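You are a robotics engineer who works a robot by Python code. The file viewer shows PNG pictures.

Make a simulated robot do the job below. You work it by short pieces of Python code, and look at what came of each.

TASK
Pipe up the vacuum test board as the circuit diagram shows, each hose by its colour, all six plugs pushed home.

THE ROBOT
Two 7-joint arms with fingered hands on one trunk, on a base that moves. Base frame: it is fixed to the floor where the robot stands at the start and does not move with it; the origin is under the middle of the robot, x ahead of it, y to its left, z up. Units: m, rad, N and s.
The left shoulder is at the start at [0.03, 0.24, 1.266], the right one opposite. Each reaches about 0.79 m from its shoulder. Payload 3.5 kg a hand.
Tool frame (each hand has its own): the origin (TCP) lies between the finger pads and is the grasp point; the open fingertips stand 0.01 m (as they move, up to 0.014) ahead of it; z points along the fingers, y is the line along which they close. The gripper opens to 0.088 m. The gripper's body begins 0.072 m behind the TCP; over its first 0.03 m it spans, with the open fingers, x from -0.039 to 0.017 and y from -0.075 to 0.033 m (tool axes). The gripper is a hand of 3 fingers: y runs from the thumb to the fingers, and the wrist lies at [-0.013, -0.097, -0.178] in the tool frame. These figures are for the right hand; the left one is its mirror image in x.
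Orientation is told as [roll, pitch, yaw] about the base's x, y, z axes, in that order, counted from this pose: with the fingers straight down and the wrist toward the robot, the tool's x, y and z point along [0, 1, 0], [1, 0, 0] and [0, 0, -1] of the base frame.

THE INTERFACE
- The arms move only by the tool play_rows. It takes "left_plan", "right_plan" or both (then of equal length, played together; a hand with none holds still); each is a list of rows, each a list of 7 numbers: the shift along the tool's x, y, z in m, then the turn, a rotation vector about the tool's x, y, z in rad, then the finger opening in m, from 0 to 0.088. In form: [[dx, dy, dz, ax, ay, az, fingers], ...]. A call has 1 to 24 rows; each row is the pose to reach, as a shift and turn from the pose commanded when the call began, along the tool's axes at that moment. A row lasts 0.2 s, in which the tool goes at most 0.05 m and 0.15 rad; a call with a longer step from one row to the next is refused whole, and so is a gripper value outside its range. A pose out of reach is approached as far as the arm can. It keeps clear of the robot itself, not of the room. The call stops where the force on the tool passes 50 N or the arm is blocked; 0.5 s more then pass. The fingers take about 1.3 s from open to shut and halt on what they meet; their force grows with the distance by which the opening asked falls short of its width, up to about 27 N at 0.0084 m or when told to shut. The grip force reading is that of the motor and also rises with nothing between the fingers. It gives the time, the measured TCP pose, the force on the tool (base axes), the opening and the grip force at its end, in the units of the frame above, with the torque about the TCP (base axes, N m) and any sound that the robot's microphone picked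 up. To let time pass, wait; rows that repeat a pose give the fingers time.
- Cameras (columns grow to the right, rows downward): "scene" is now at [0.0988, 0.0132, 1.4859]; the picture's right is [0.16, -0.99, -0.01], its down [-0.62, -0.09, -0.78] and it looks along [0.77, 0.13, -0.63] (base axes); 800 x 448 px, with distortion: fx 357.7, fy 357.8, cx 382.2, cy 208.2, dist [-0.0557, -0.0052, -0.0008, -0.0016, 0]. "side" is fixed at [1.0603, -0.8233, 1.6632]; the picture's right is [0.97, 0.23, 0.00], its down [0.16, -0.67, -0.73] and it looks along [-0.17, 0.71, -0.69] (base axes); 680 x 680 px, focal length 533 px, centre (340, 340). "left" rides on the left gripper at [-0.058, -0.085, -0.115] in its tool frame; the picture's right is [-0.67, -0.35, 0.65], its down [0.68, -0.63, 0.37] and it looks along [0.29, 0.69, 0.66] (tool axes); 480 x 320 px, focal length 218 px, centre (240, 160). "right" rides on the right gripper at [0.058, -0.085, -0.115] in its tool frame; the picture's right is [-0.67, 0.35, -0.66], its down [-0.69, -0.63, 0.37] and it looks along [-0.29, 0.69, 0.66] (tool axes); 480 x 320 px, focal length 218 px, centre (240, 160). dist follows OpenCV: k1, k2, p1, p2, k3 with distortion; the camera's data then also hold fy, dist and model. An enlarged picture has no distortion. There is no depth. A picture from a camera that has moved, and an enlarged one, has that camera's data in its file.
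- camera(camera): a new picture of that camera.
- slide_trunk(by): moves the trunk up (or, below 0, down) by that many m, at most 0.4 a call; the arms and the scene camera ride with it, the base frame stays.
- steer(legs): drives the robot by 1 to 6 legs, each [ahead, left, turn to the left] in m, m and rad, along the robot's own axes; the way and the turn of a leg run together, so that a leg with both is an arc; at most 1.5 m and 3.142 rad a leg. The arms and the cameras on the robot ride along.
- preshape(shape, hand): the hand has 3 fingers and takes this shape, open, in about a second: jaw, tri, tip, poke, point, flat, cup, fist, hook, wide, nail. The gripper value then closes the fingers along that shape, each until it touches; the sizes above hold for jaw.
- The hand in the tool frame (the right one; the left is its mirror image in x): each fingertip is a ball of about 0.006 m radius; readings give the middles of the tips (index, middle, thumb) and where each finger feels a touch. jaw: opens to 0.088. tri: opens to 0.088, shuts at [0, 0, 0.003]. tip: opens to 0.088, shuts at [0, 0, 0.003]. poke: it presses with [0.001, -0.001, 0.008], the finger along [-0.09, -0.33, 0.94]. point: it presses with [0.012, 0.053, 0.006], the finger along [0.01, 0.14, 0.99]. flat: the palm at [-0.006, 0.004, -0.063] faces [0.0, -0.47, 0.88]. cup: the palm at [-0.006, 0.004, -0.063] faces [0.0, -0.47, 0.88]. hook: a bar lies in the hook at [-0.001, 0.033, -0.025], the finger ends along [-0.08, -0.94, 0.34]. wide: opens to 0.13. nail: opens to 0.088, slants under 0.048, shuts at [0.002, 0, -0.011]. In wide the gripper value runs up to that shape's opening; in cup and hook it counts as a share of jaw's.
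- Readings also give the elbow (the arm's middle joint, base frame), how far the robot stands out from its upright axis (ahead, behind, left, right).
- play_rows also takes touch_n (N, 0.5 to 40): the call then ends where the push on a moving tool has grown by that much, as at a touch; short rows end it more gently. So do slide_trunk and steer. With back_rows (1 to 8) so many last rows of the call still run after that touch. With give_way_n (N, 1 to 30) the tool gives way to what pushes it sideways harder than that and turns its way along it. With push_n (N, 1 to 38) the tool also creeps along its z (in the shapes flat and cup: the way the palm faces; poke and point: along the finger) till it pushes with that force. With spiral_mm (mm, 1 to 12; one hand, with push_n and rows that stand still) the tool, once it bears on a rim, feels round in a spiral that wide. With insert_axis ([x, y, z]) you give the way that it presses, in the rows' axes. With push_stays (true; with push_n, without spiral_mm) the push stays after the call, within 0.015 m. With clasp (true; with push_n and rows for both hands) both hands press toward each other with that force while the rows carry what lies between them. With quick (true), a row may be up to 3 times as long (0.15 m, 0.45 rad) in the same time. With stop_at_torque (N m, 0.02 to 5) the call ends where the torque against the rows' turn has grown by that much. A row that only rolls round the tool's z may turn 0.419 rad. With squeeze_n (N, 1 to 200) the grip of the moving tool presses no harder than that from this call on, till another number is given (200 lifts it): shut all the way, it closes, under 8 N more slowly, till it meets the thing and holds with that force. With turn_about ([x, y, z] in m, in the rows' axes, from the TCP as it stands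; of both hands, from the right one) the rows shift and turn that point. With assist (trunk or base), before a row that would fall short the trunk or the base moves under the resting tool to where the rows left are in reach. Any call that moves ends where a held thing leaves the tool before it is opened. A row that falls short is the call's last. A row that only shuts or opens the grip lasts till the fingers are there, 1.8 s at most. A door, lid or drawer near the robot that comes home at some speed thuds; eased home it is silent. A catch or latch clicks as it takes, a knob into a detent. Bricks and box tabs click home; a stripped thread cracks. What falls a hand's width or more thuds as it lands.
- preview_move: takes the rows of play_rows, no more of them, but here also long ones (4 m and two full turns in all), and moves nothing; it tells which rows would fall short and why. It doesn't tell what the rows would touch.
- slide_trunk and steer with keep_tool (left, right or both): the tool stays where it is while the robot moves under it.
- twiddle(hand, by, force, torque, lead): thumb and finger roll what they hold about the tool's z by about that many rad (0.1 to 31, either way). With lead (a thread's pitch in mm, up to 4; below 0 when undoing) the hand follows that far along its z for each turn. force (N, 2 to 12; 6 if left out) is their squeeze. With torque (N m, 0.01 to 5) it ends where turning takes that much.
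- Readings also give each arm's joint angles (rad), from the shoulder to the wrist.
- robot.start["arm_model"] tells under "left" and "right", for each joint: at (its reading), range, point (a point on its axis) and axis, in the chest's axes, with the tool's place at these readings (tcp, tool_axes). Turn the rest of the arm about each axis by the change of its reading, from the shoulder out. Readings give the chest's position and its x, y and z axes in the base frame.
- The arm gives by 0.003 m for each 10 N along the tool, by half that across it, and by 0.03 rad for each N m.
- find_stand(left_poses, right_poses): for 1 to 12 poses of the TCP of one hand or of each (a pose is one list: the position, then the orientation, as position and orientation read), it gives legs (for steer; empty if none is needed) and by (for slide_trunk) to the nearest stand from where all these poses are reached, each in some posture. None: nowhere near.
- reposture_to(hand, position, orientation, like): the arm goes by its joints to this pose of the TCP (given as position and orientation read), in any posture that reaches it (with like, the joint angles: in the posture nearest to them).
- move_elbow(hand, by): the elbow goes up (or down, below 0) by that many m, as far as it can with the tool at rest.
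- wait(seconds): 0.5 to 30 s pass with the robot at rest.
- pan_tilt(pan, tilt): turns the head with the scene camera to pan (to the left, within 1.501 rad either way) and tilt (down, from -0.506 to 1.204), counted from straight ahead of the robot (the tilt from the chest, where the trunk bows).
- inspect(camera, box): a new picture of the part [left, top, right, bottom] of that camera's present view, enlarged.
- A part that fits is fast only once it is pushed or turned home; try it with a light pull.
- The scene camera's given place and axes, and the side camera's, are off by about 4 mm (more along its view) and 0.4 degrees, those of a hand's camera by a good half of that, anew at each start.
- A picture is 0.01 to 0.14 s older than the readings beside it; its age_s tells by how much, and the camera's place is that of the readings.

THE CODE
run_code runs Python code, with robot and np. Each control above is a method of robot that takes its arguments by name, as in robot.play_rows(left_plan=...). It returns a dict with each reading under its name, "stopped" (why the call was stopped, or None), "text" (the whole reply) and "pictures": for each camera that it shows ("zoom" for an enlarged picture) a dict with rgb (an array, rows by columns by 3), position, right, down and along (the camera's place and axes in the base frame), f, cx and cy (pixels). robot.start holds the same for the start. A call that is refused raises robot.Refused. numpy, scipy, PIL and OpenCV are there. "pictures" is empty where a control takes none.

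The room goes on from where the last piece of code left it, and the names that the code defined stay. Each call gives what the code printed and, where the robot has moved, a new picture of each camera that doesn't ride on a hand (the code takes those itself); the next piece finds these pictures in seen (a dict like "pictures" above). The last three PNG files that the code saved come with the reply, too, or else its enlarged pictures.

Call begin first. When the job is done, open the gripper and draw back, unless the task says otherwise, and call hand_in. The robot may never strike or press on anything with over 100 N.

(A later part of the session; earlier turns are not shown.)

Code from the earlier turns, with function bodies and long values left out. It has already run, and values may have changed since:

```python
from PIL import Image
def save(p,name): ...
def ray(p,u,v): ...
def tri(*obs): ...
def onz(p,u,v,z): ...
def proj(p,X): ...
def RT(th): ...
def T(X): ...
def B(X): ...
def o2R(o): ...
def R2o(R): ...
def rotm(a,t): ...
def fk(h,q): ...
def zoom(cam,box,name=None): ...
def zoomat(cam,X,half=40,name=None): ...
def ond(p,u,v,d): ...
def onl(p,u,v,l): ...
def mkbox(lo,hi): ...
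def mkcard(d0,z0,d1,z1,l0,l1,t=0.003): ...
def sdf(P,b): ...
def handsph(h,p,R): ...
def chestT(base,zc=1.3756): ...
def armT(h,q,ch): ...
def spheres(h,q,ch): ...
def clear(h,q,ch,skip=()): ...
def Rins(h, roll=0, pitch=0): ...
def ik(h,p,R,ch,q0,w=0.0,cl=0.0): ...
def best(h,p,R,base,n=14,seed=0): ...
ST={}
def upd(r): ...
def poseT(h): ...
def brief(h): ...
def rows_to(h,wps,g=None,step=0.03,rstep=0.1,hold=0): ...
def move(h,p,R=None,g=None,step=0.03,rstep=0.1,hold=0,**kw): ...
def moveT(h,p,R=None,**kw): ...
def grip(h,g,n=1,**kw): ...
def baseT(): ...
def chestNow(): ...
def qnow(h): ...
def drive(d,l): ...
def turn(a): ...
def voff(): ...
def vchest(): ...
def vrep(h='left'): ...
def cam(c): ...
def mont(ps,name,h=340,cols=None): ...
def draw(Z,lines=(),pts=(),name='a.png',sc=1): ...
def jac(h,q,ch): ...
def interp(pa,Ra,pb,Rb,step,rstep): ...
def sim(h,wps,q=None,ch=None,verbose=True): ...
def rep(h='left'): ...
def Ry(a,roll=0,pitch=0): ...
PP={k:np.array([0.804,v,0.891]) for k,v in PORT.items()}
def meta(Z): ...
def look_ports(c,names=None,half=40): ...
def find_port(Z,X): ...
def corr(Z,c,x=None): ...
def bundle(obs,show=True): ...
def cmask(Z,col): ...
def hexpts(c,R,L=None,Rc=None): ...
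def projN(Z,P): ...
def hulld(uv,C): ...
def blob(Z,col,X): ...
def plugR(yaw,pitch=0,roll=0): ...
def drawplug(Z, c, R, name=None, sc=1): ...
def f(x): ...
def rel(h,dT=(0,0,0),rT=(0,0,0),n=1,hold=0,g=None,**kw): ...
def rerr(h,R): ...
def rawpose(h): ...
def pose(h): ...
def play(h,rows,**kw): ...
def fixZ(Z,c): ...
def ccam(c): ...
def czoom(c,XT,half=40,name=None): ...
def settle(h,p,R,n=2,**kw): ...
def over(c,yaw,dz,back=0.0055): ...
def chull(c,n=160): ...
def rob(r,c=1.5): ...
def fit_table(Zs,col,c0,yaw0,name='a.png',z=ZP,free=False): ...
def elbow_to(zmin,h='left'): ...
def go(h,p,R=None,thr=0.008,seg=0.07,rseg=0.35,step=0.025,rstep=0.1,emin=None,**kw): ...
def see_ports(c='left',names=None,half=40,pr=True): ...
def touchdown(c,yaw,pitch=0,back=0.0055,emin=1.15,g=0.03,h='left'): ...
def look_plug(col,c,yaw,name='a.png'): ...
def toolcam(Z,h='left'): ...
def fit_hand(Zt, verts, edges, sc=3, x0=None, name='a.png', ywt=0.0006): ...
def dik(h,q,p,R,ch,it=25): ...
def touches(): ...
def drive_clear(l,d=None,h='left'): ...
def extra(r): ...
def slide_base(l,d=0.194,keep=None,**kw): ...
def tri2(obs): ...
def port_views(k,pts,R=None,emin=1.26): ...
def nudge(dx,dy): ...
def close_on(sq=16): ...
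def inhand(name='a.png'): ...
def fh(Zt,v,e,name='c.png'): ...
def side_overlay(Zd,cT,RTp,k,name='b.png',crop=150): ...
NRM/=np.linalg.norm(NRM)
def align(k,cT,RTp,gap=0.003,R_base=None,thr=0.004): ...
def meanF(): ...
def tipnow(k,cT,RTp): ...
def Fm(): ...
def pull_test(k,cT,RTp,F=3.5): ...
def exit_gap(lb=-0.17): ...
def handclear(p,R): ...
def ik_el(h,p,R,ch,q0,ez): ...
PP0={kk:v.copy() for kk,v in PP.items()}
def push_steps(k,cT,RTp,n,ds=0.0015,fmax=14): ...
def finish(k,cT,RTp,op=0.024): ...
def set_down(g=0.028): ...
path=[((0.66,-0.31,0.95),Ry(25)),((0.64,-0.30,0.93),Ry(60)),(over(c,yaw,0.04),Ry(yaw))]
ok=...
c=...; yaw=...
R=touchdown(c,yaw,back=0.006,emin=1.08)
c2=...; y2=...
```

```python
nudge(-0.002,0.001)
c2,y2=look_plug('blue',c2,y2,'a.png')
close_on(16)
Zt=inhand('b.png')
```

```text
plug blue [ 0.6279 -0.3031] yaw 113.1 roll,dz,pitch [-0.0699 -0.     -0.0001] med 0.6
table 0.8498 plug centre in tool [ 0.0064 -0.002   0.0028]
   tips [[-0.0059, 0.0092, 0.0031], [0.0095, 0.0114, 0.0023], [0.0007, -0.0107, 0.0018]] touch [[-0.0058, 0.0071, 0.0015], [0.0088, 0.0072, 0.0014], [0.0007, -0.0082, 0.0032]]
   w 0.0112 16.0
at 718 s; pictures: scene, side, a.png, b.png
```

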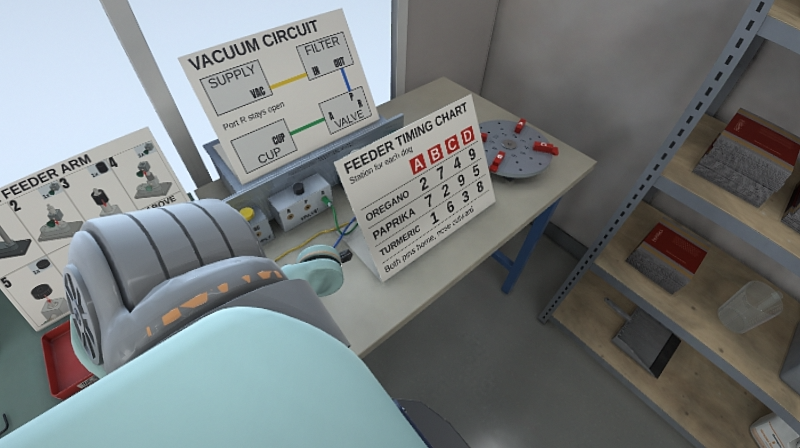

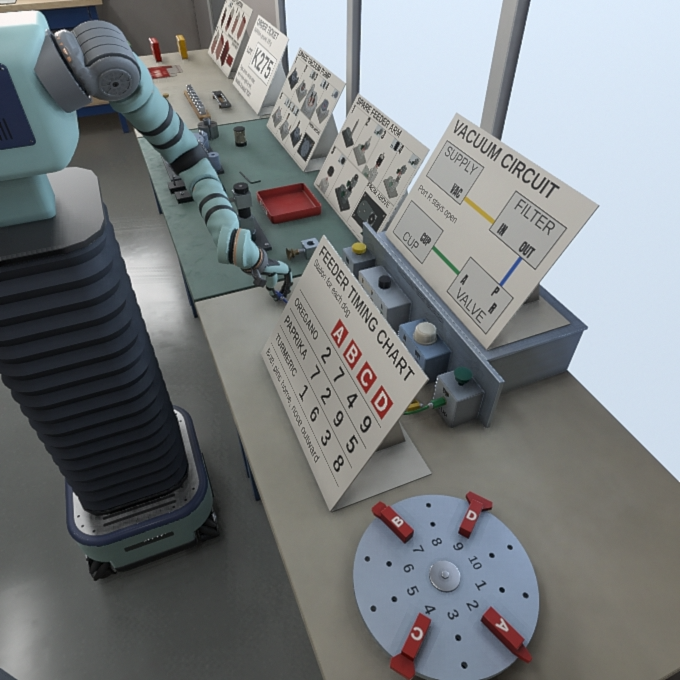

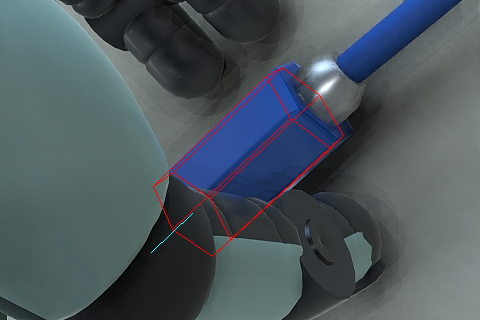

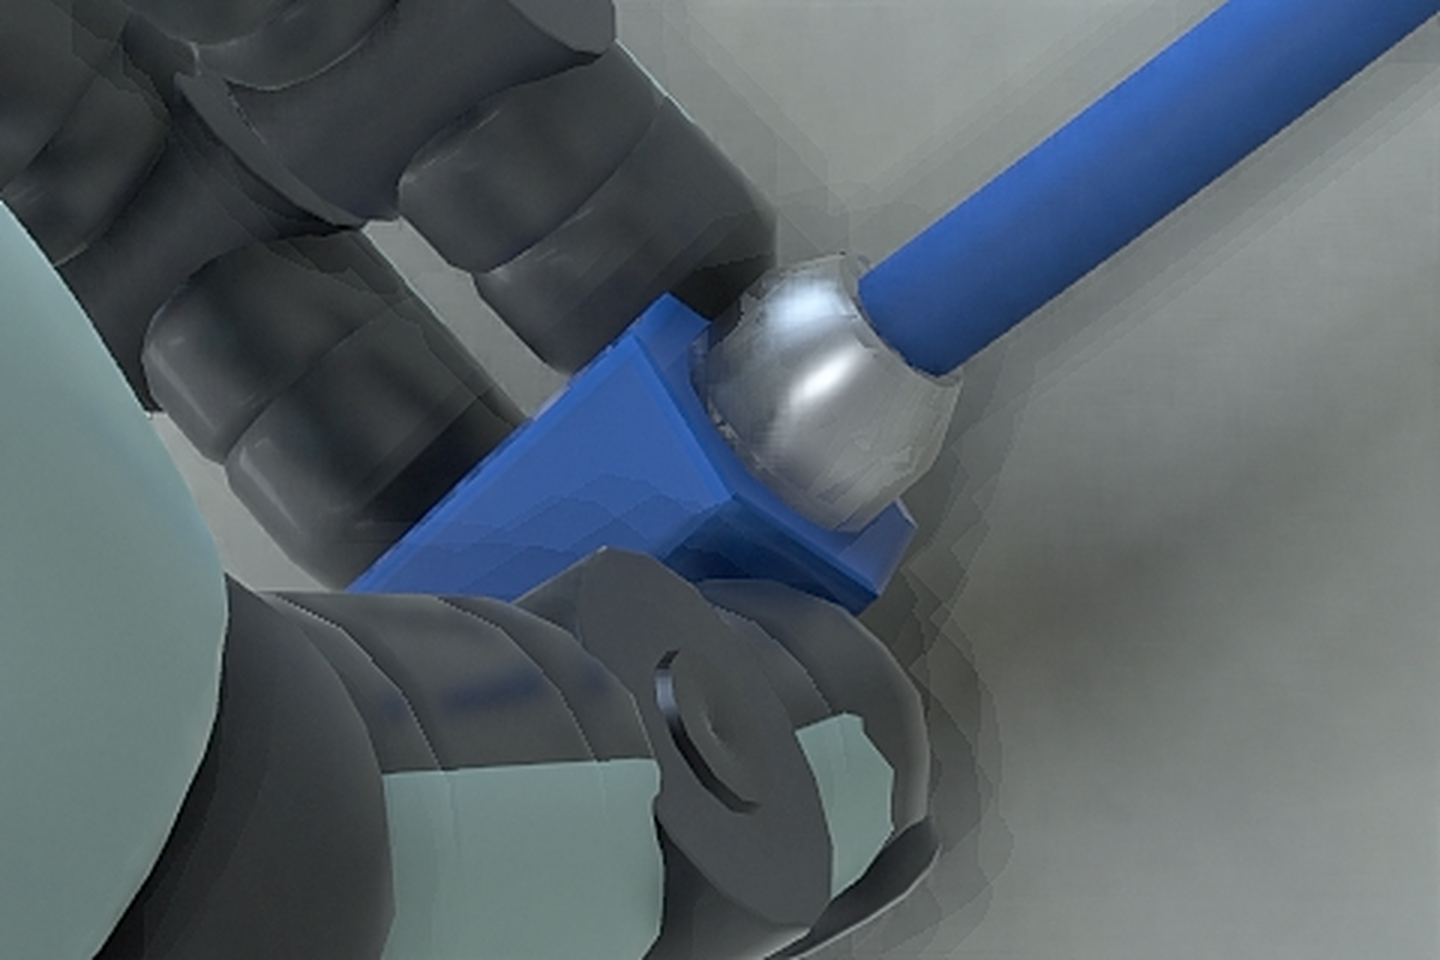

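```python
cT,RTp=fh(Zt,[(668,293),(637,335),(735,495),(877,597),(917,527)],{0:(540,410),1:(352,590),2:(665,560),3:(858,612)},'c.png')
print(cT,RTp.round(3))
```

```text
centre [0.0065 0.0006 0.0032] yaw,pitch,roll [ -0.1   1.  -10.8] tip [0.0295 0.0006 0.0028] res [ 2.  -3.  -1.7 -0.5  0.1 -0.1  0.6 -0.2 -2.6  2.2  0.8 -1.6  0.9 -1.3  1.4]
[0.0065 0.0006 0.0032] [[ 1.    -0.002  0.018]
 [-0.001  0.982  0.188]
 [-0.018 -0.188  0.982]]
at 718 s; pictures: c.png
```

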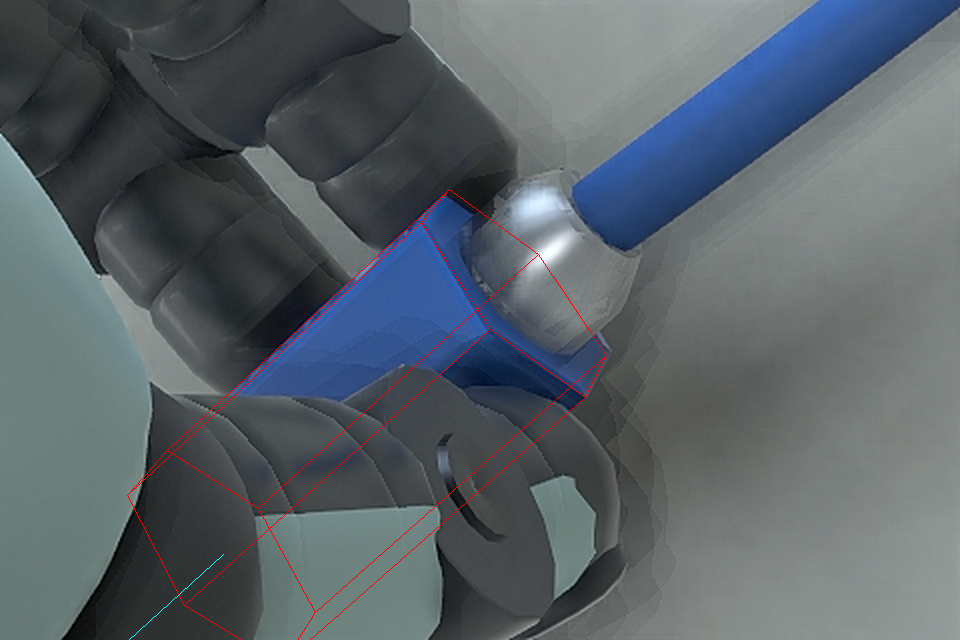

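```python
p,R=poseT('left')
go('left',p+[0.002,-0.004,0.035],R,step=0.012)
touches();print(ST['left_gripper_width'])
path=[((0.65,-0.32,0.93),Ry(60)),((0.68,-0.33,0.945),Ry(20)),((0.72,-0.36,0.94),Ry(-5))]
q_,w_,e_=sim('left',path)
print(sim('left',[(PP0['P']+[-0.045,0.0,0.025],Ry(-8)),(PP0['P']+[-0.034,0,0.002],Ry(0)),(PP0['P']+[-0.018,0,0.002],Ry(0))],q=q_))
```

```text
t=719.5 left pT=[ 0.6344 -0.3115  0.9004] elbowT=[ 0.5073 -0.0596  1.1269] F_T=[-0.1  0.3 -0.5] w=0.0103 gf=15.3 q=[-0.52  0.42  0.11  1.99  0.57 -2.11  2.59] stop=None
   clear [(0.056, 'feeder', 'fore1'), (0.059, 'chart', 'cam'), (0.069, 'table', 'fing')]
   tips [[-0.0059, 0.0092, 0.0031], [0.0095, 0.0114, 0.0023], [0.0005, -0.0126, 0.0023]] touch [[-0.0063, 0.0071, 0.0024], [0.0088, 0.0074, 0.0021], [-0.0012, -0.0077, 0.0033]]
0.0103
   sim [ 0.65 -0.32  0.93] q [-0.82  1.01 -0.09  2.12  0.34 -1.24  2.08] elb [ 0.628 -0.026  1.265] (0.058, 'feeder', 'fore1') 0.0
   sim [ 0.68  -0.33   0.945] q [-0.98  1.35 -0.07  1.94 -0.07 -0.39  1.76] elb [ 0.668 -0.062  1.352] (0.1, 'table', 'fing') 0.0
   sim [ 0.72 -0.36  0.94] q [-0.78  1.42 -0.18  1.62 -0.35  0.2   1.5 ] elb [ 0.68  -0.1    1.345] (0.086, 'boxes', 'fing') 0.0
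   sim [ 0.766  -0.4447  0.9196] q [-0.2   1.39 -0.61  1.22 -0.51  0.44  1.56] elb [ 0.684 -0.179  1.301] (0.035, 'knobs', 'thumb') 0.0
   sim [ 0.777  -0.4447  0.8966] q [-0.16  1.33 -0.65  1.15 -0.49  0.35  1.65] elb [ 0.679 -0.183  1.282] (0.018, 'boxes', 'fing') 0.0002
   sim [ 0.793  -0.4447  0.8966] q [-0.13  1.31 -0.65  1.05 -0.51  0.43  1.6 ] elb [ 0.676 -0.188  1.275] (0.002, 'boxes', 'fing') 0.0
(array([-0.1252,  1.3091, -0.6506,  1.0543, -0.5068,  0.4312,  1.6049]), (0.002, 'boxes', 'fing'), np.float64(0.00018553401930119262))
at 719 s; pictures: scene, side
```

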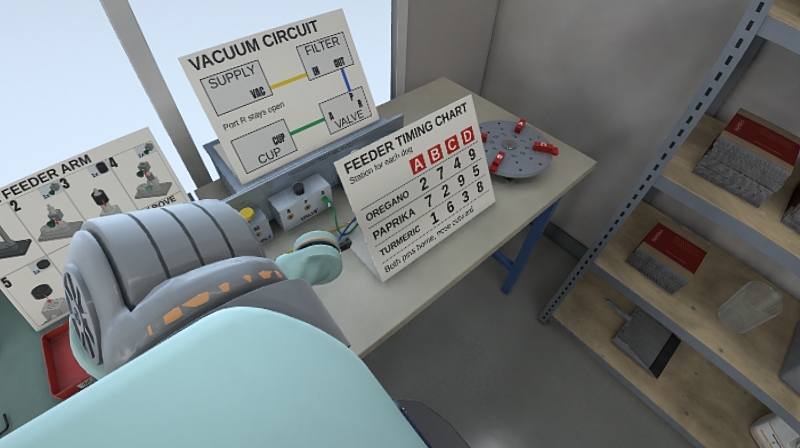

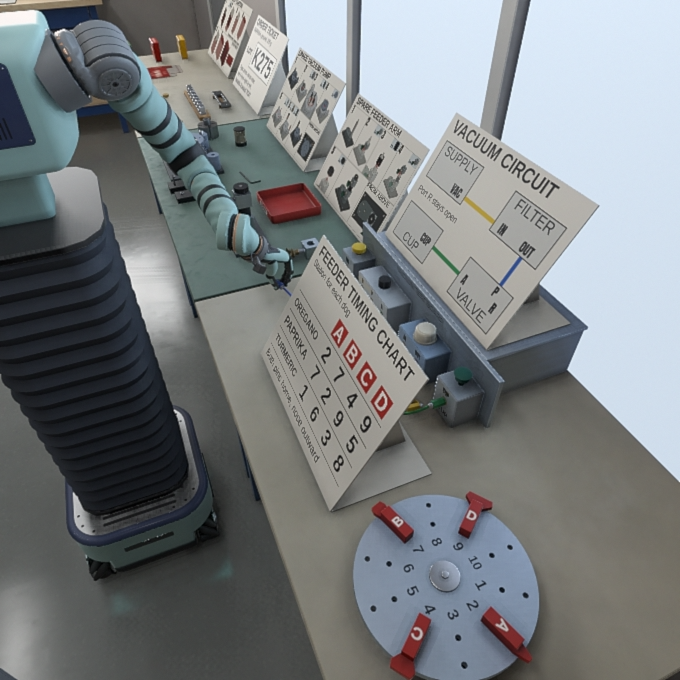

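```python
ok=True
for p_,R_ in path:
    ok=ok and go('left',p_,R_)
if ok:
    ok=go('left',PP0['P']+[-0.048,0.012,0.022],Ry(-5),emin=1.28)
if ok:
    touches();print(ST['left_gripper_width'])
    P=ccam('left');Image.fromarray(P['rgb']).resize((960,640)).save('a.png')
    Zt=inhand('b.png')
```

```text
t=723.0 left pT=[ 0.6504 -0.3195  0.9302] elbowT=[ 0.6258 -0.0255  1.2678] F_T=[ 0.5 -0.1 -0.5] w=0.0103 gf=16.2 q=[-0.83  1.01 -0.08  2.12  0.33 -1.23  2.08] stop=None
   clear [(0.099, 'table', 'fing'), (0.115, 'feeder', 'fore5'), (0.119, 'boxes', 'fing')]
t=726.0 left pT=[ 0.6799 -0.3302  0.9444] elbowT=[ 0.6666 -0.0639  1.3536] F_T=[0.3 0.5 0. ] w=0.0098 gf=16.2 q=[-0.99  1.35 -0.05  1.95 -0.04 -0.39  1.74] stop=None
   clear [(0.111, 'boxes', 'fing'), (0.113, 'knobs', 'fing'), (0.114, 'table', 'fing')]
t=728.2 left pT=[ 0.7204 -0.3605  0.94  ] elbowT=[ 0.6801 -0.1026  1.3508] F_T=[-0.1  0.1 -0.4] w=0.0102 gf=15.5 q=[-0.8   1.44 -0.16  1.63 -0.3   0.18  1.46] stop=None
   clear [(0.086, 'boxes', 'fing'), (0.087, 'knobs', 'thumb'), (0.102, 'chart', 'palm2')]
t=730.8 left pT=[ 0.7633 -0.433   0.9161] elbowT=[ 0.6866 -0.1711  1.3081] F_T=[-0.5 -0.3  1. ] w=0.0102 gf=16.2 q=[-0.26  1.42 -0.59  1.29 -0.39  0.34  1.54] stop=None
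   clear [(0.036, 'boxes', 'fing'), (0.039, 'knobs', 'thumb'), (0.064, 'board', 'flange')]
   tips [[-0.005, 0.0101, 0.0033], [0.0097, 0.0112, 0.0032], [0.0008, -0.0112, 0.0025]] touch [[-0.0033, 0.0068, 0.0016], [0.0103, 0.008, 0.0018], [0.0011, -0.0066, 0.0029]]
0.0102
at 731 s; pictures: scene, side, a.png, b.png
```

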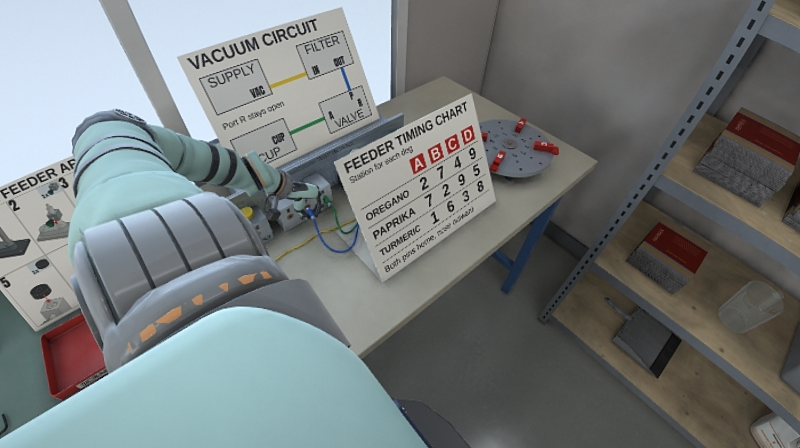

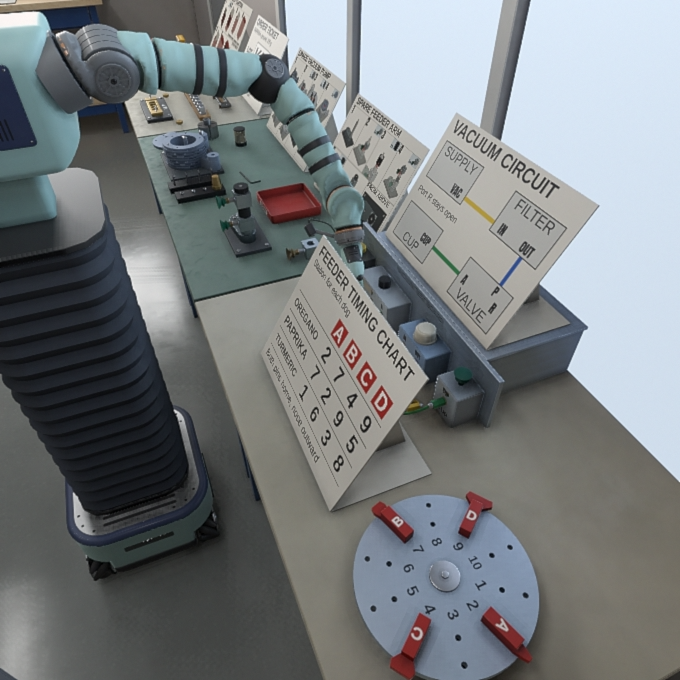

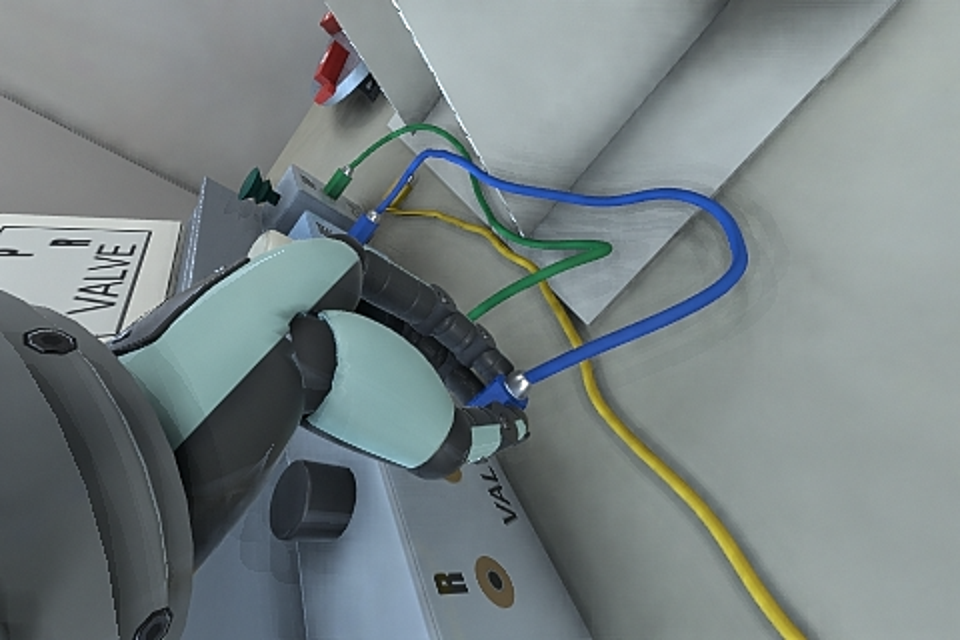

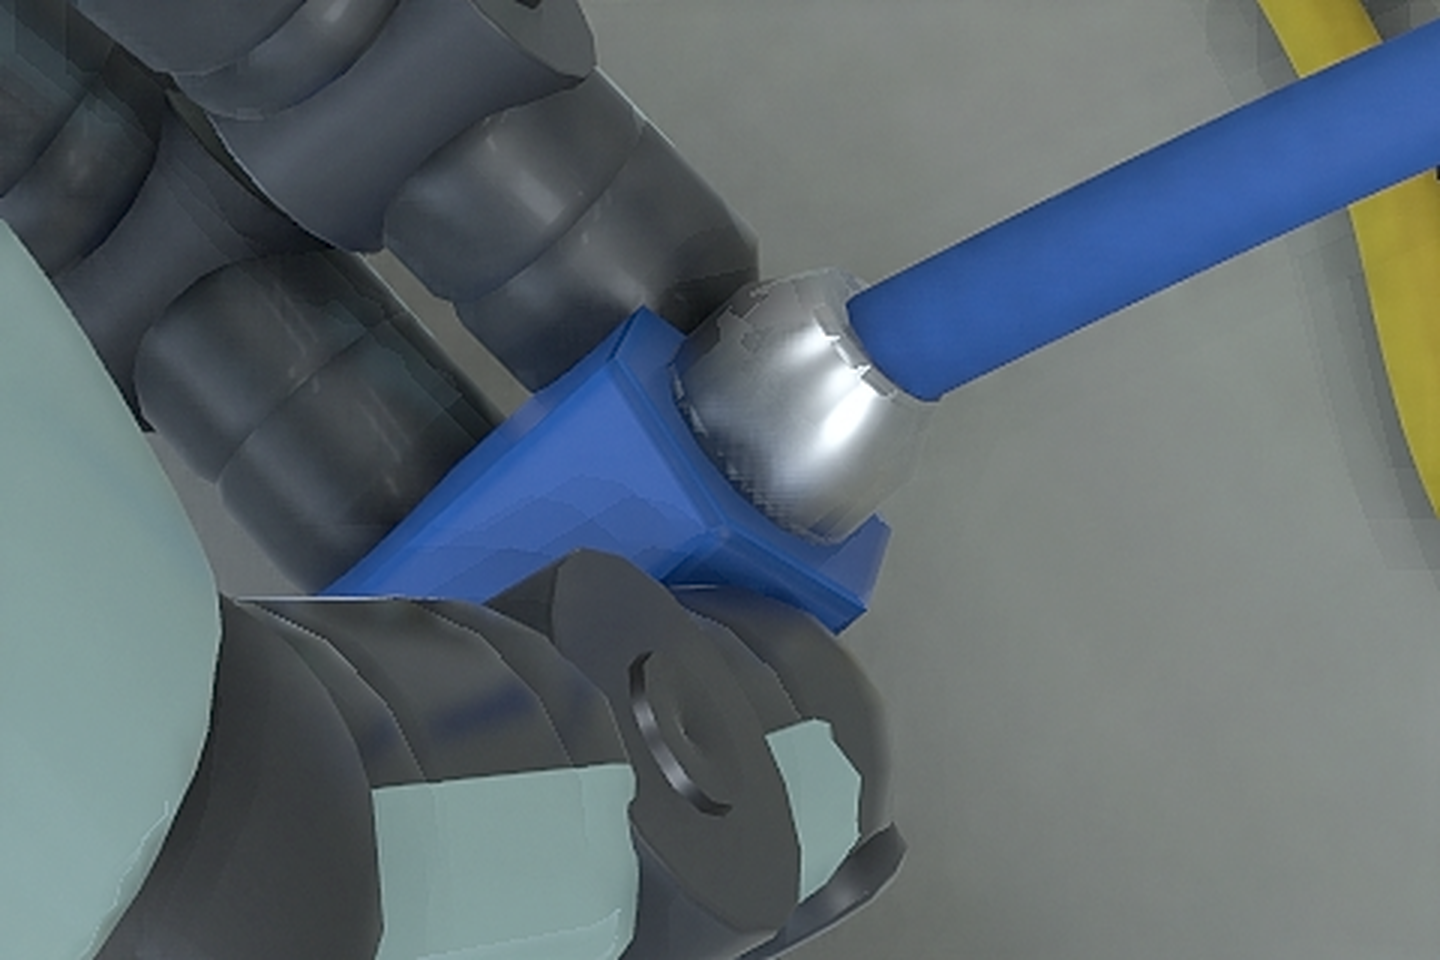

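```python
print(PP['P'],PP0['P'],PP['R'],PP0['R'])
PP['R']=PP0['R'].copy();PP['P']=PP0['P'].copy()
see_ports(names=['R','P'])
ok=go('left',PP0['P']+[-0.037,0,0.002],Ry(0),emin=1.27,step=0.01)
see_ports(names=['R','P'])
touches();print(ST['left_gripper_width'])
Zt=inhand('b.png')
```

```text
[ 0.811  -0.4447  0.8946] [ 0.811  -0.4447  0.8946] [ 0.8108 -0.3944  0.8946] [ 0.8108 -0.3944  0.8946]
     left R off(l,z) mm [-0.5  0.9] r 8.85 ray [ 0.56 -0.3  -0.77]
t=731.9 left pT=[ 0.7734 -0.4442  0.8965] elbowT=[ 0.6805 -0.1878  1.287 ] F_T=[-0.2  0.1 -0.4] w=0.0099 gf=15.4 q=[-0.16  1.37 -0.69  1.19 -0.4   0.32  1.61] stop=None
   clear [(0.021, 'boxes', 'fing'), (0.025, 'knobs', 'palm'), (0.05, 'board', 'flange')]
     left R off(l,z) mm [-2.3  0.5] r 8.87 ray [ 0.61 -0.24 -0.75]
   tips [[-0.005, 0.0101, 0.0033], [0.0097, 0.0112, 0.0032], [-0.0004, -0.0109, 0.0018]] touch [[-0.0051, 0.0079, 0.0023], [0.01, 0.007, 0.0018], [-0.0001, -0.0074, 0.0034]]
0.0099
at 732 s; pictures: scene, side, b.png
```

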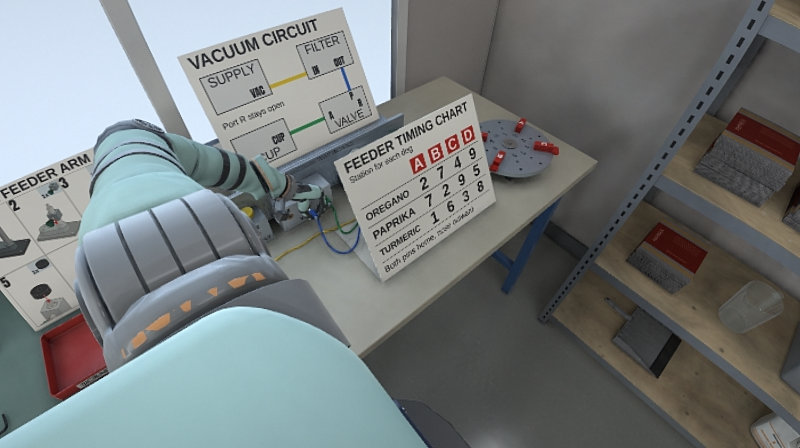

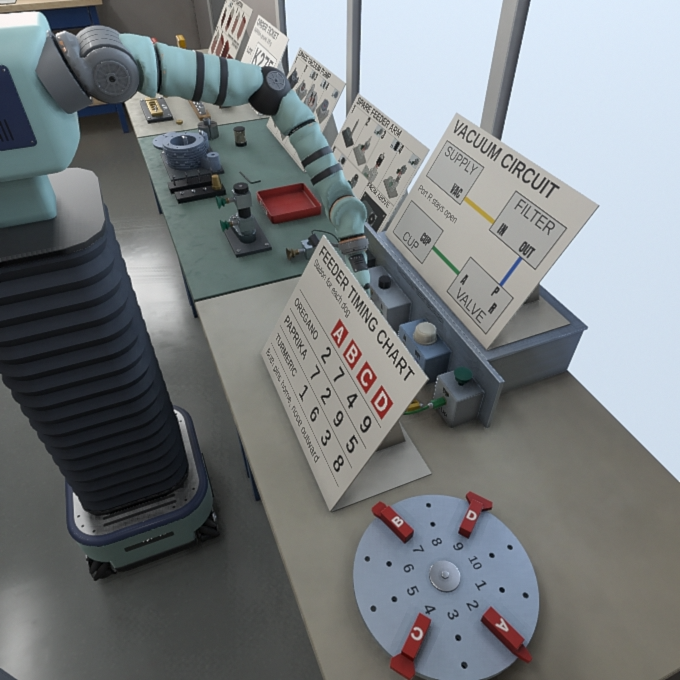

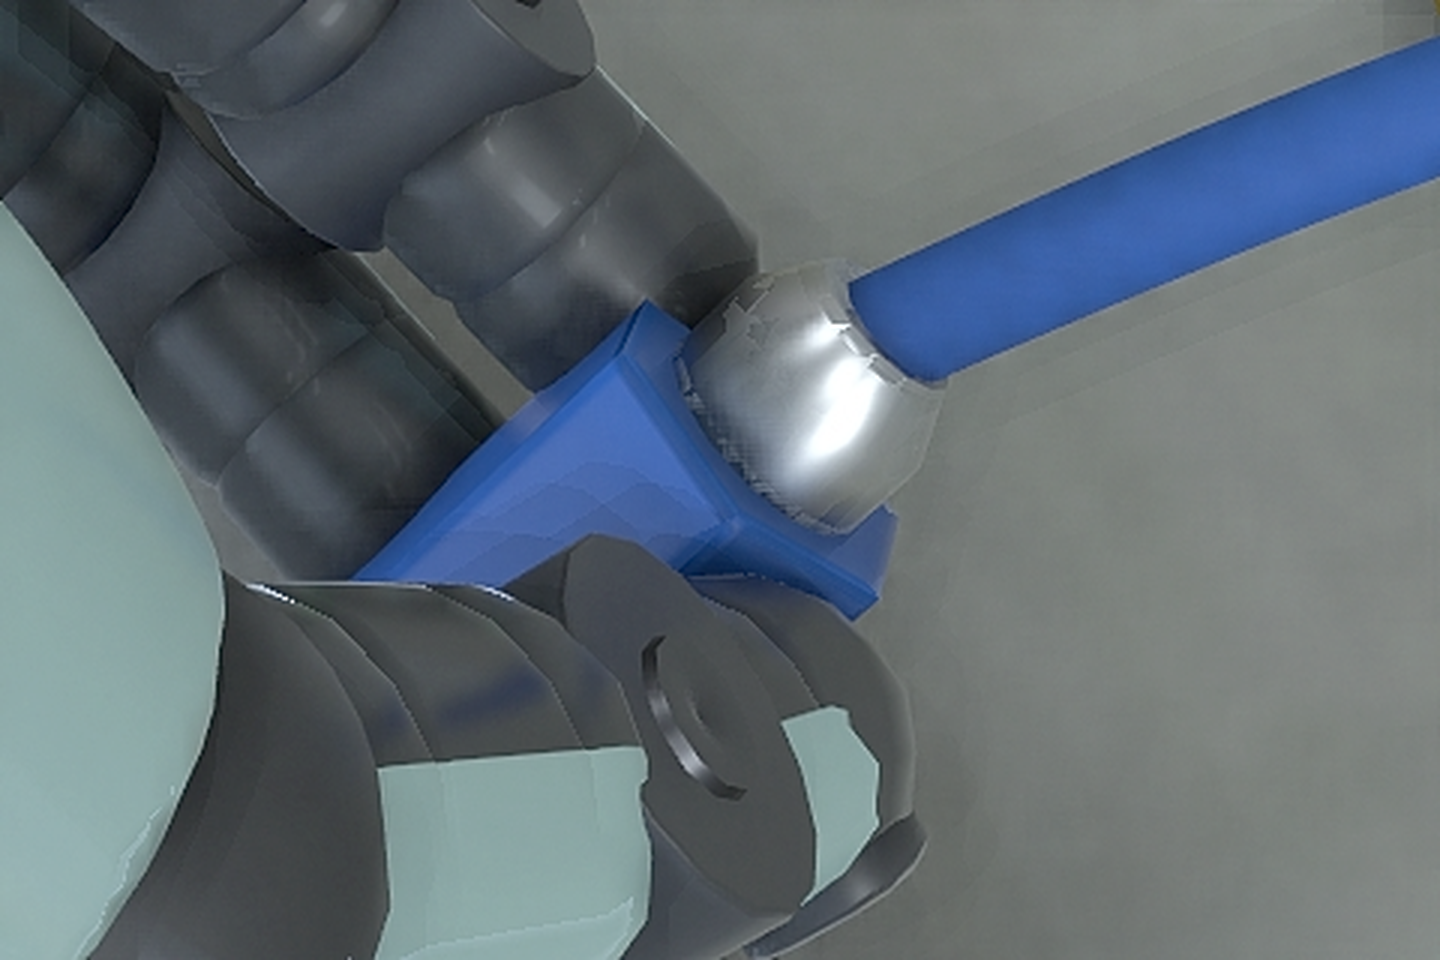

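```python
cT,RTp=fh(Zt,[(644,300),(619,358),(733,524),(879,601),(897,515)],{0:(540,400),1:(385,580),2:(680,572),3:(855,619)},'c.png')
PP['P']=PP0['P']+[-0.0003,-0.0016,0.0006]
align('P',cT,RTp)
see_ports(names=['R'])
```

```text
centre [0.0063 0.0013 0.0018] yaw,pitch,roll [ -0.4  -0.9 -16.7] tip [0.0293 0.0011 0.0021] res [ 1.1 -3.3 -1.  -0.  -0.1 -1.3 -0.9  0.5 -0.6  2.6  1.9 -2.4  0.9 -1.6  2.4]
t=732.8 left pT=[ 0.7786 -0.4448  0.8971] elbowT=[ 0.6812 -0.1864  1.2858] F_T=[0.7 0.6 0.2] w=0.0099 gf=16.2 q=[-0.16  1.36 -0.67  1.18 -0.4   0.32  1.59] stop=None
   clear [(0.017, 'boxes', 'fing'), (0.022, 'knobs', 'palm2'), (0.047, 'board', 'flange')]
   tip-port mm [-3.  -0.2 -0. ] axis [ 1.     0.005 -0.008] F [-0.4 -0.1 -0.8] Tq [-0.02  0.   -0.02] w 0.0099
     left R off(l,z) mm [ 0.2 -0.4] r 8.89 ray [ 0.59 -0.24 -0.77]
at 734 s; pictures: scene, side, c.png
```

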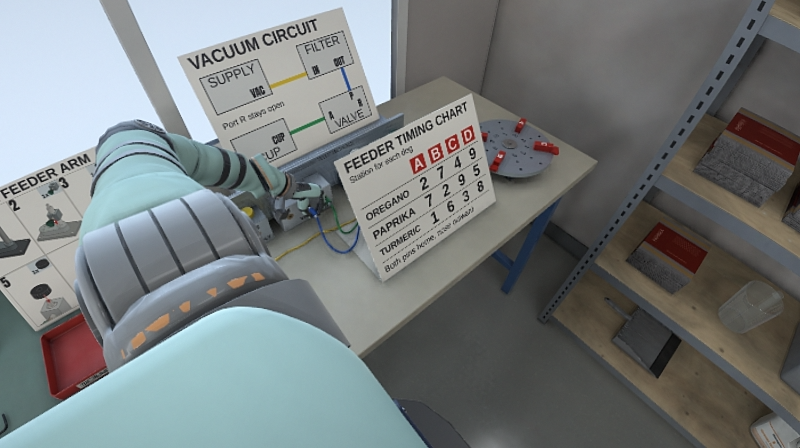

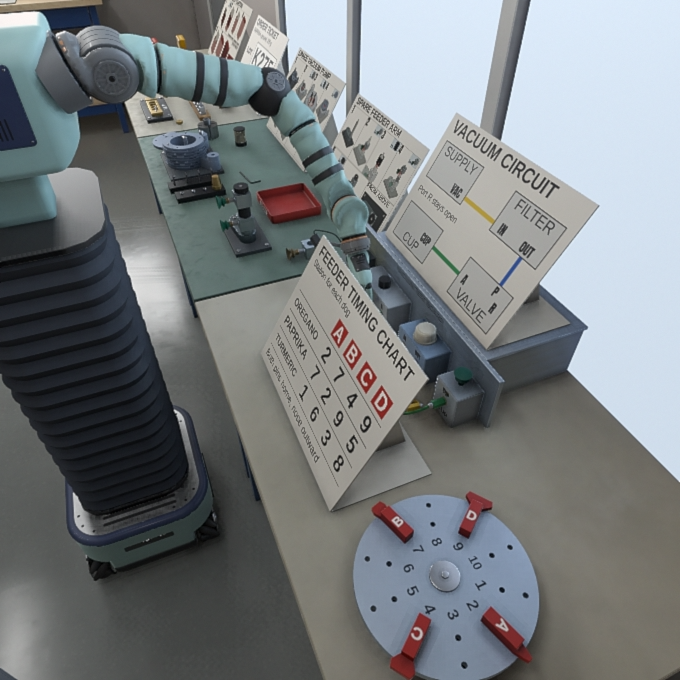

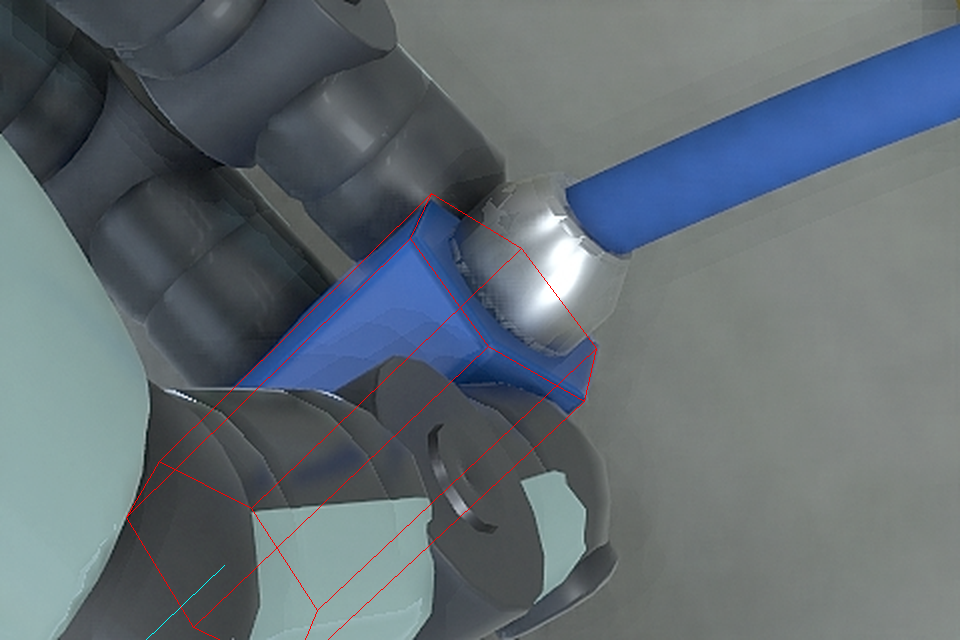

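```python
PP['P']=PP0['P']+[-0.0003,-0.0010,0.0004]
rel('left',(0,0.0006,-0.0002),hold=1);tipnow('P',cT,RTp)
r=rel('left',NRM*0.009,n=12,touch_n=3);tipnow('P',cT,RTp);print(r['stopped'])
```

```text
tip-port mm [-2.9 -0.   0.4] axis [ 1.     0.005 -0.008] F [ 0.5  0.3 -0.5] Tq [ 0.03  0.01 -0.02] w 0.0099
  > stopped in row 10 (left hand): the force on the tool changed by as much as was asked; the commanded pose now lies on the row's line, as far along as the tool got
   tip-port mm [ 1.4 -0.7  0.6] axis [ 1.     0.005 -0.008] F [-2.8  0.2  0. ] Tq [ 0.01 -0.01 -0.02] w 0.0097
stopped in row 10 (left hand): the force on the tool changed by as much as was asked; the commanded pose now lies on the row's line, as far along as the tool got
at 737 s; pictures: scene, side
```

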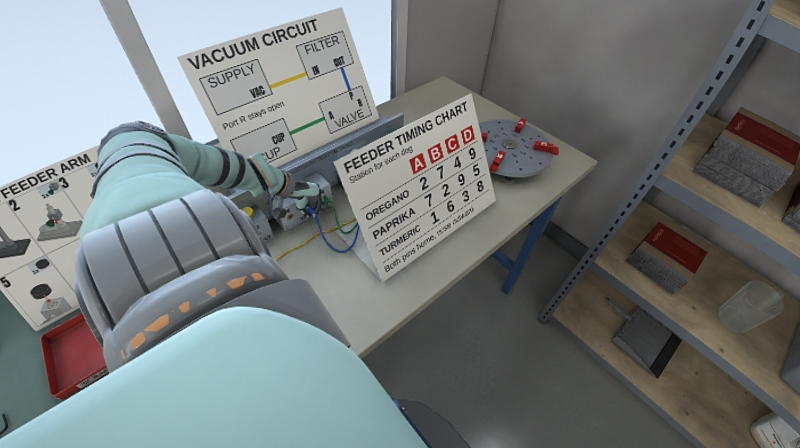

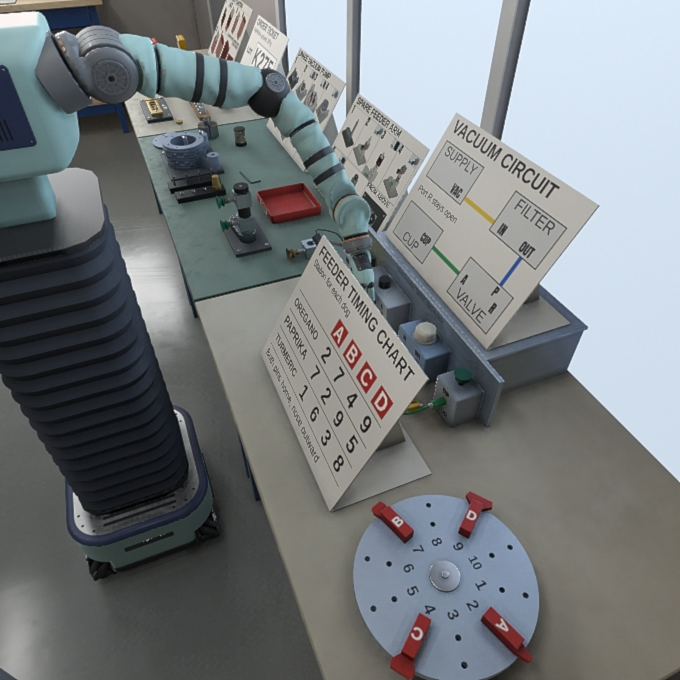

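```python
grip('left',0,n=2,squeeze_n=22)
snap=push_steps('P',cT,RTp,5,fmax=11);print(snap)
```

```text
tip-port mm [3.6 0.3 0.5] axis [ 1.     0.002 -0.008] F [-3.  -0.1 -0.4] Tq [ 0.    0.02 -0.01] w 0.0079
   tip-port mm [ 4.7 -0.   0.7] axis [ 1.     0.002 -0.008] F [-3.8 -0.5 -0.2] Tq [ 0.02 -0.    0.02] w 0.0079
   tip-port mm [ 5.8 -0.1  0.7] axis [ 1.     0.002 -0.01 ] F [-5.  -0.3 -0.8] Tq [0.02 0.02 0.  ] w 0.0078
   tip-port mm [ 6.7 -0.2  0.7] axis [ 1.     0.002 -0.01 ] F [-6.4 -1.4 -0.2] Tq [-0.02  0.05 -0.05] w 0.0078
   tip-port mm [ 7.6 -0.5  0.8] axis [ 1.    -0.001 -0.011] F [-7.4 -2.3 -0. ] Tq [-0.02  0.05 -0.08] w 0.0073
False
at 743 s; pictures: scene, side
```

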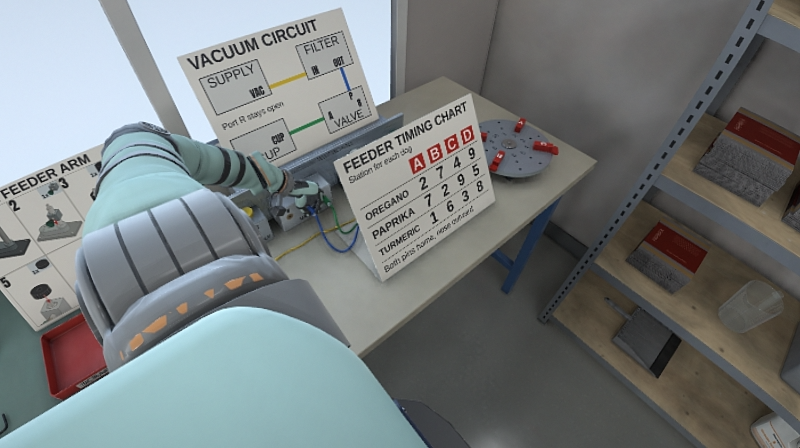

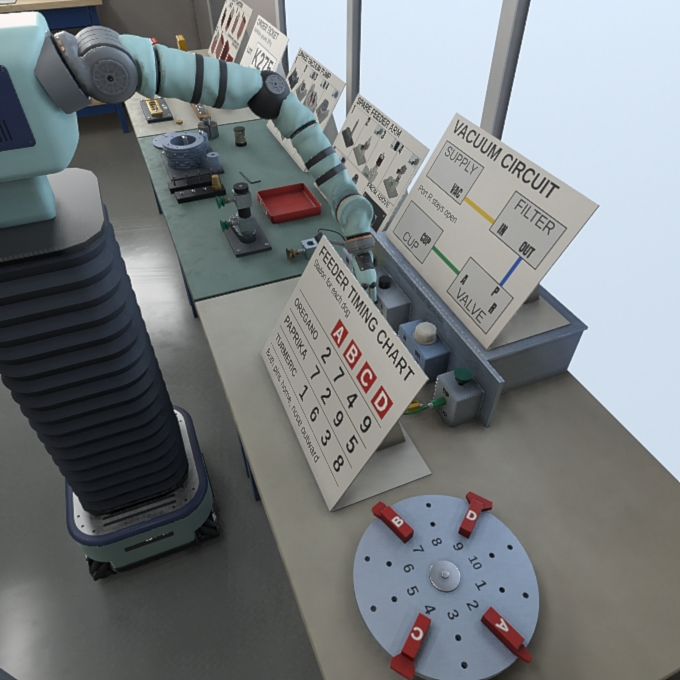

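```python
rel('left',(0,-0.0005,0),hold=1)
snap=push_steps('P',cT,RTp,6,fmax=15);print(snap)
Zt=inhand('b.png')
```

```text
tip-port mm [ 8.8 -1.5  0.9] axis [ 1.    -0.001 -0.011] F [-8.1 -1.4 -0.6] Tq [-0.02  0.05 -0.04] w 0.0073
   tip-port mm [ 9.9 -1.7  0.9] axis [ 1.    -0.001 -0.011] F [-10.8  -1.4  -0.2] Tq [ 0.01  0.04 -0.06] w 0.0076
   tip-port mm [ 7.9 -2.5 -0.1] axis [ 1.    -0.004 -0.011] F [-12.1  -1.1  -0.4] Tq [ 0.05  0.04 -0.04] w 0.0076
  > heard: snap
   tip-port mm [10.1 -1.9  0.8] axis [ 1.    -0.001 -0.009] F [-9.  -0.7 -0.1] Tq [-0.01  0.04 -0.07] w 0.0076
True
at 747 s; pictures: scene, side, b.png
```

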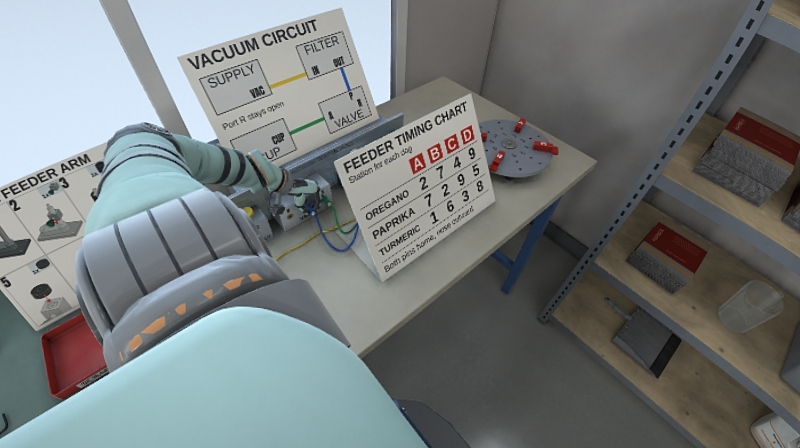

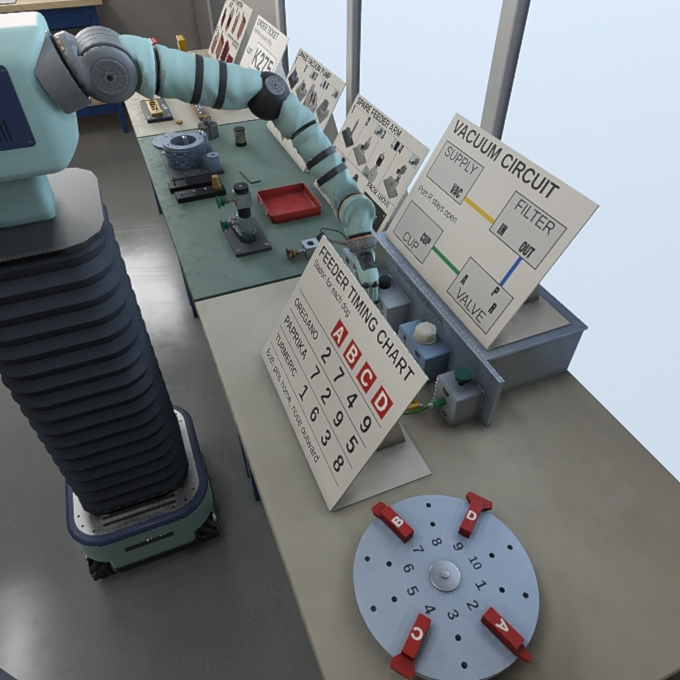

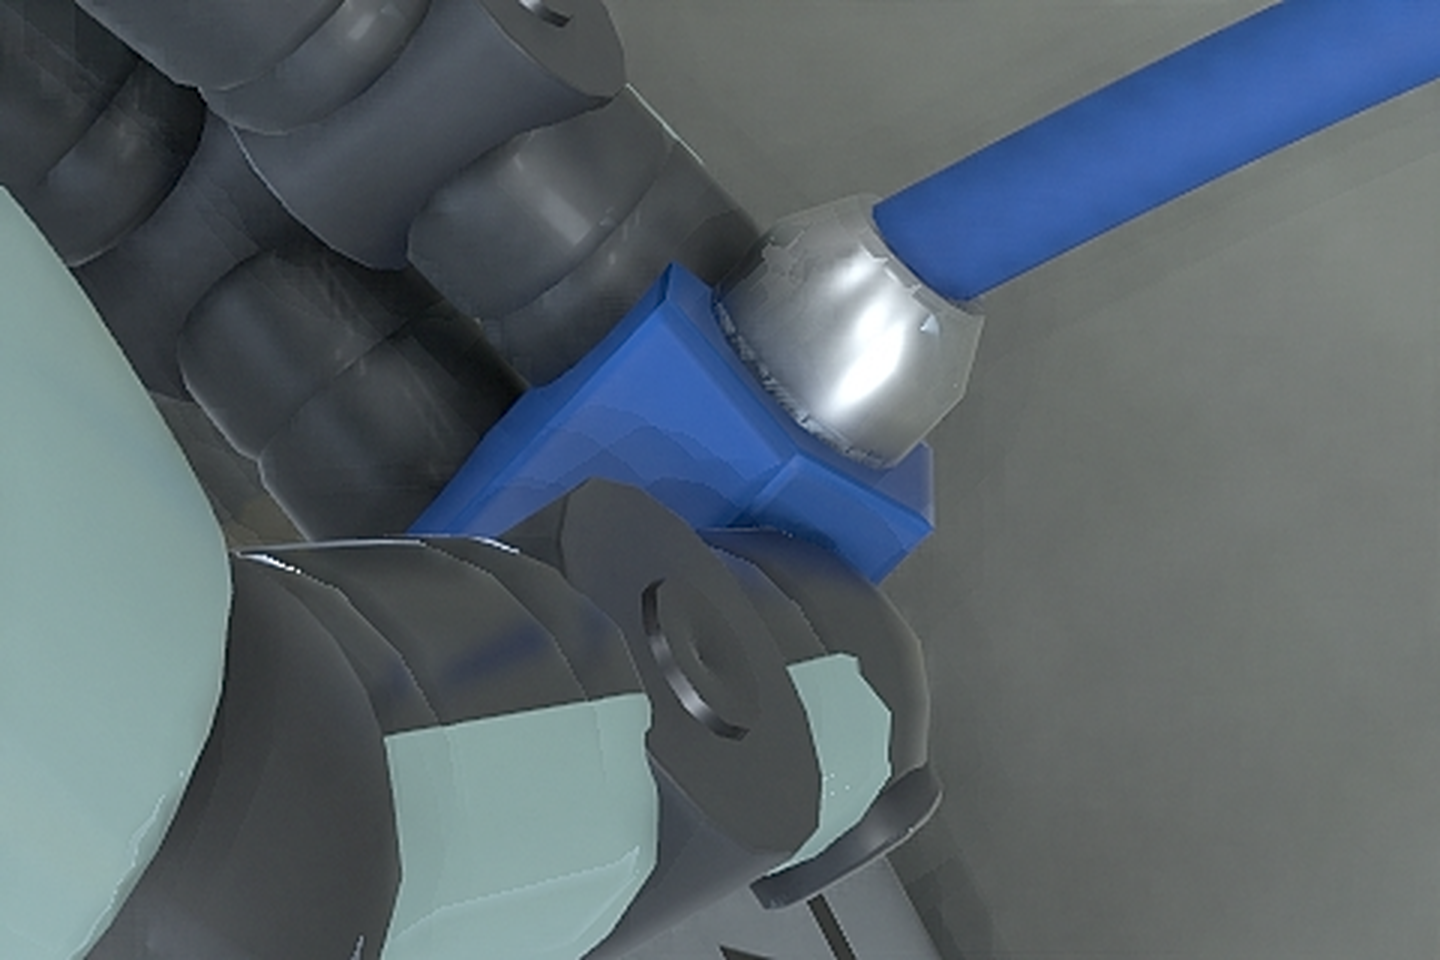

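```python
ok=finish('P',cT,RTp)
if ok:
    ok=go('left',PP0['P']+[-0.032,-0.03,0.055],Ry(-8),emin=1.28,step=0.012)
    Z=czoom('left',PP0['P']+[-0.01,0,0],60,'a.png')
    P=ccam('left');Image.fromarray(P['rgb']).resize((960,640)).save('b.png')
```

```text
tip-port mm [11.1 -1.7  1. ] axis [ 1.    -0.001 -0.009] F [-8.8 -1.3 -0.1] Tq [ 0.02  0.01 -0.03] w 0.0076
   tip-port mm [12.  -1.5  1.5] axis [ 1.    -0.001 -0.011] F [-11.4  -0.3  -0.4] Tq [ 0.01  0.05 -0.08] w 0.0077
   tip-port mm [12.7 -1.6  1.7] axis [ 1.    -0.003 -0.011] F [-13.6  -0.3   0.1] Tq [ 0.01  0.05 -0.04] w 0.0077
   tip-port mm [11.7  0.7  2. ] axis [ 1.     0.002 -0.007] F [-7.4  1.2  1.1] Tq [-0.    0.06  0.01] w 0.0067
   tip-port mm [10.3  0.2  1.1] axis [ 1.     0.003 -0.007] F [-6.1  1.6 -0.2] Tq [-0.01  0.01  0.01] w 0.0069
   tip-port mm [ 9.2 -0.   0.9] axis [ 1.     0.003 -0.005] F [-1.8  1.4 -0.9] Tq [ 0.03 -0.02  0.05] w 0.0074
   tip-port mm [ 8.  -0.   0.8] axis [ 1.     0.003 -0.005] F [-0.  -0.2 -0.8] Tq [ 0.04 -0.    0.04] w 0.0068
   tip-port mm [ 6.7 -0.   0.9] axis [ 1.     0.001 -0.005] F [ 5.4  0.7 -0.5] Tq [ 0.02 -0.    0.04] w 0.0068
   tip-port mm [10.9 -0.3  1. ] axis [ 1.    -0.    -0.006] F [-1.7 -0.7 -0.6] Tq [ 0.    0.   -0.05] w 0.0069
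[-0.622  -0.0076 -0.24  ]
t=766.7 left pT=[ 0.7906 -0.445   0.93  ] elbowT=[ 0.6865 -0.1838  1.3177] F_T=[ 0.5  0.5 -0.3] w=0.024 gf=0.1 q=[-0.18  1.46 -0.68  1.23 -0.37  0.35  1.62] stop=None
   clear [(0.015, 'knobs', 'fing'), (0.024, 'boxes', 'fing'), (0.055, 'board', 'palm')]
t=767.9 left pT=[ 0.7792 -0.4752  0.95  ] elbowT=[ 0.6866 -0.2029  1.3263] F_T=[-0.3 -0.4 -0.6] w=0.024 gf=0.0 q=[-0.06  1.48 -0.74  1.21 -0.46  0.47  1.59] stop=None
   clear [(0.037, 'knobs', 'fing'), (0.05, 'boxes', 'fing'), (0.072, 'board', 'thumb')]
at 768 s; pictures: scene, side, a.png, b.png
```

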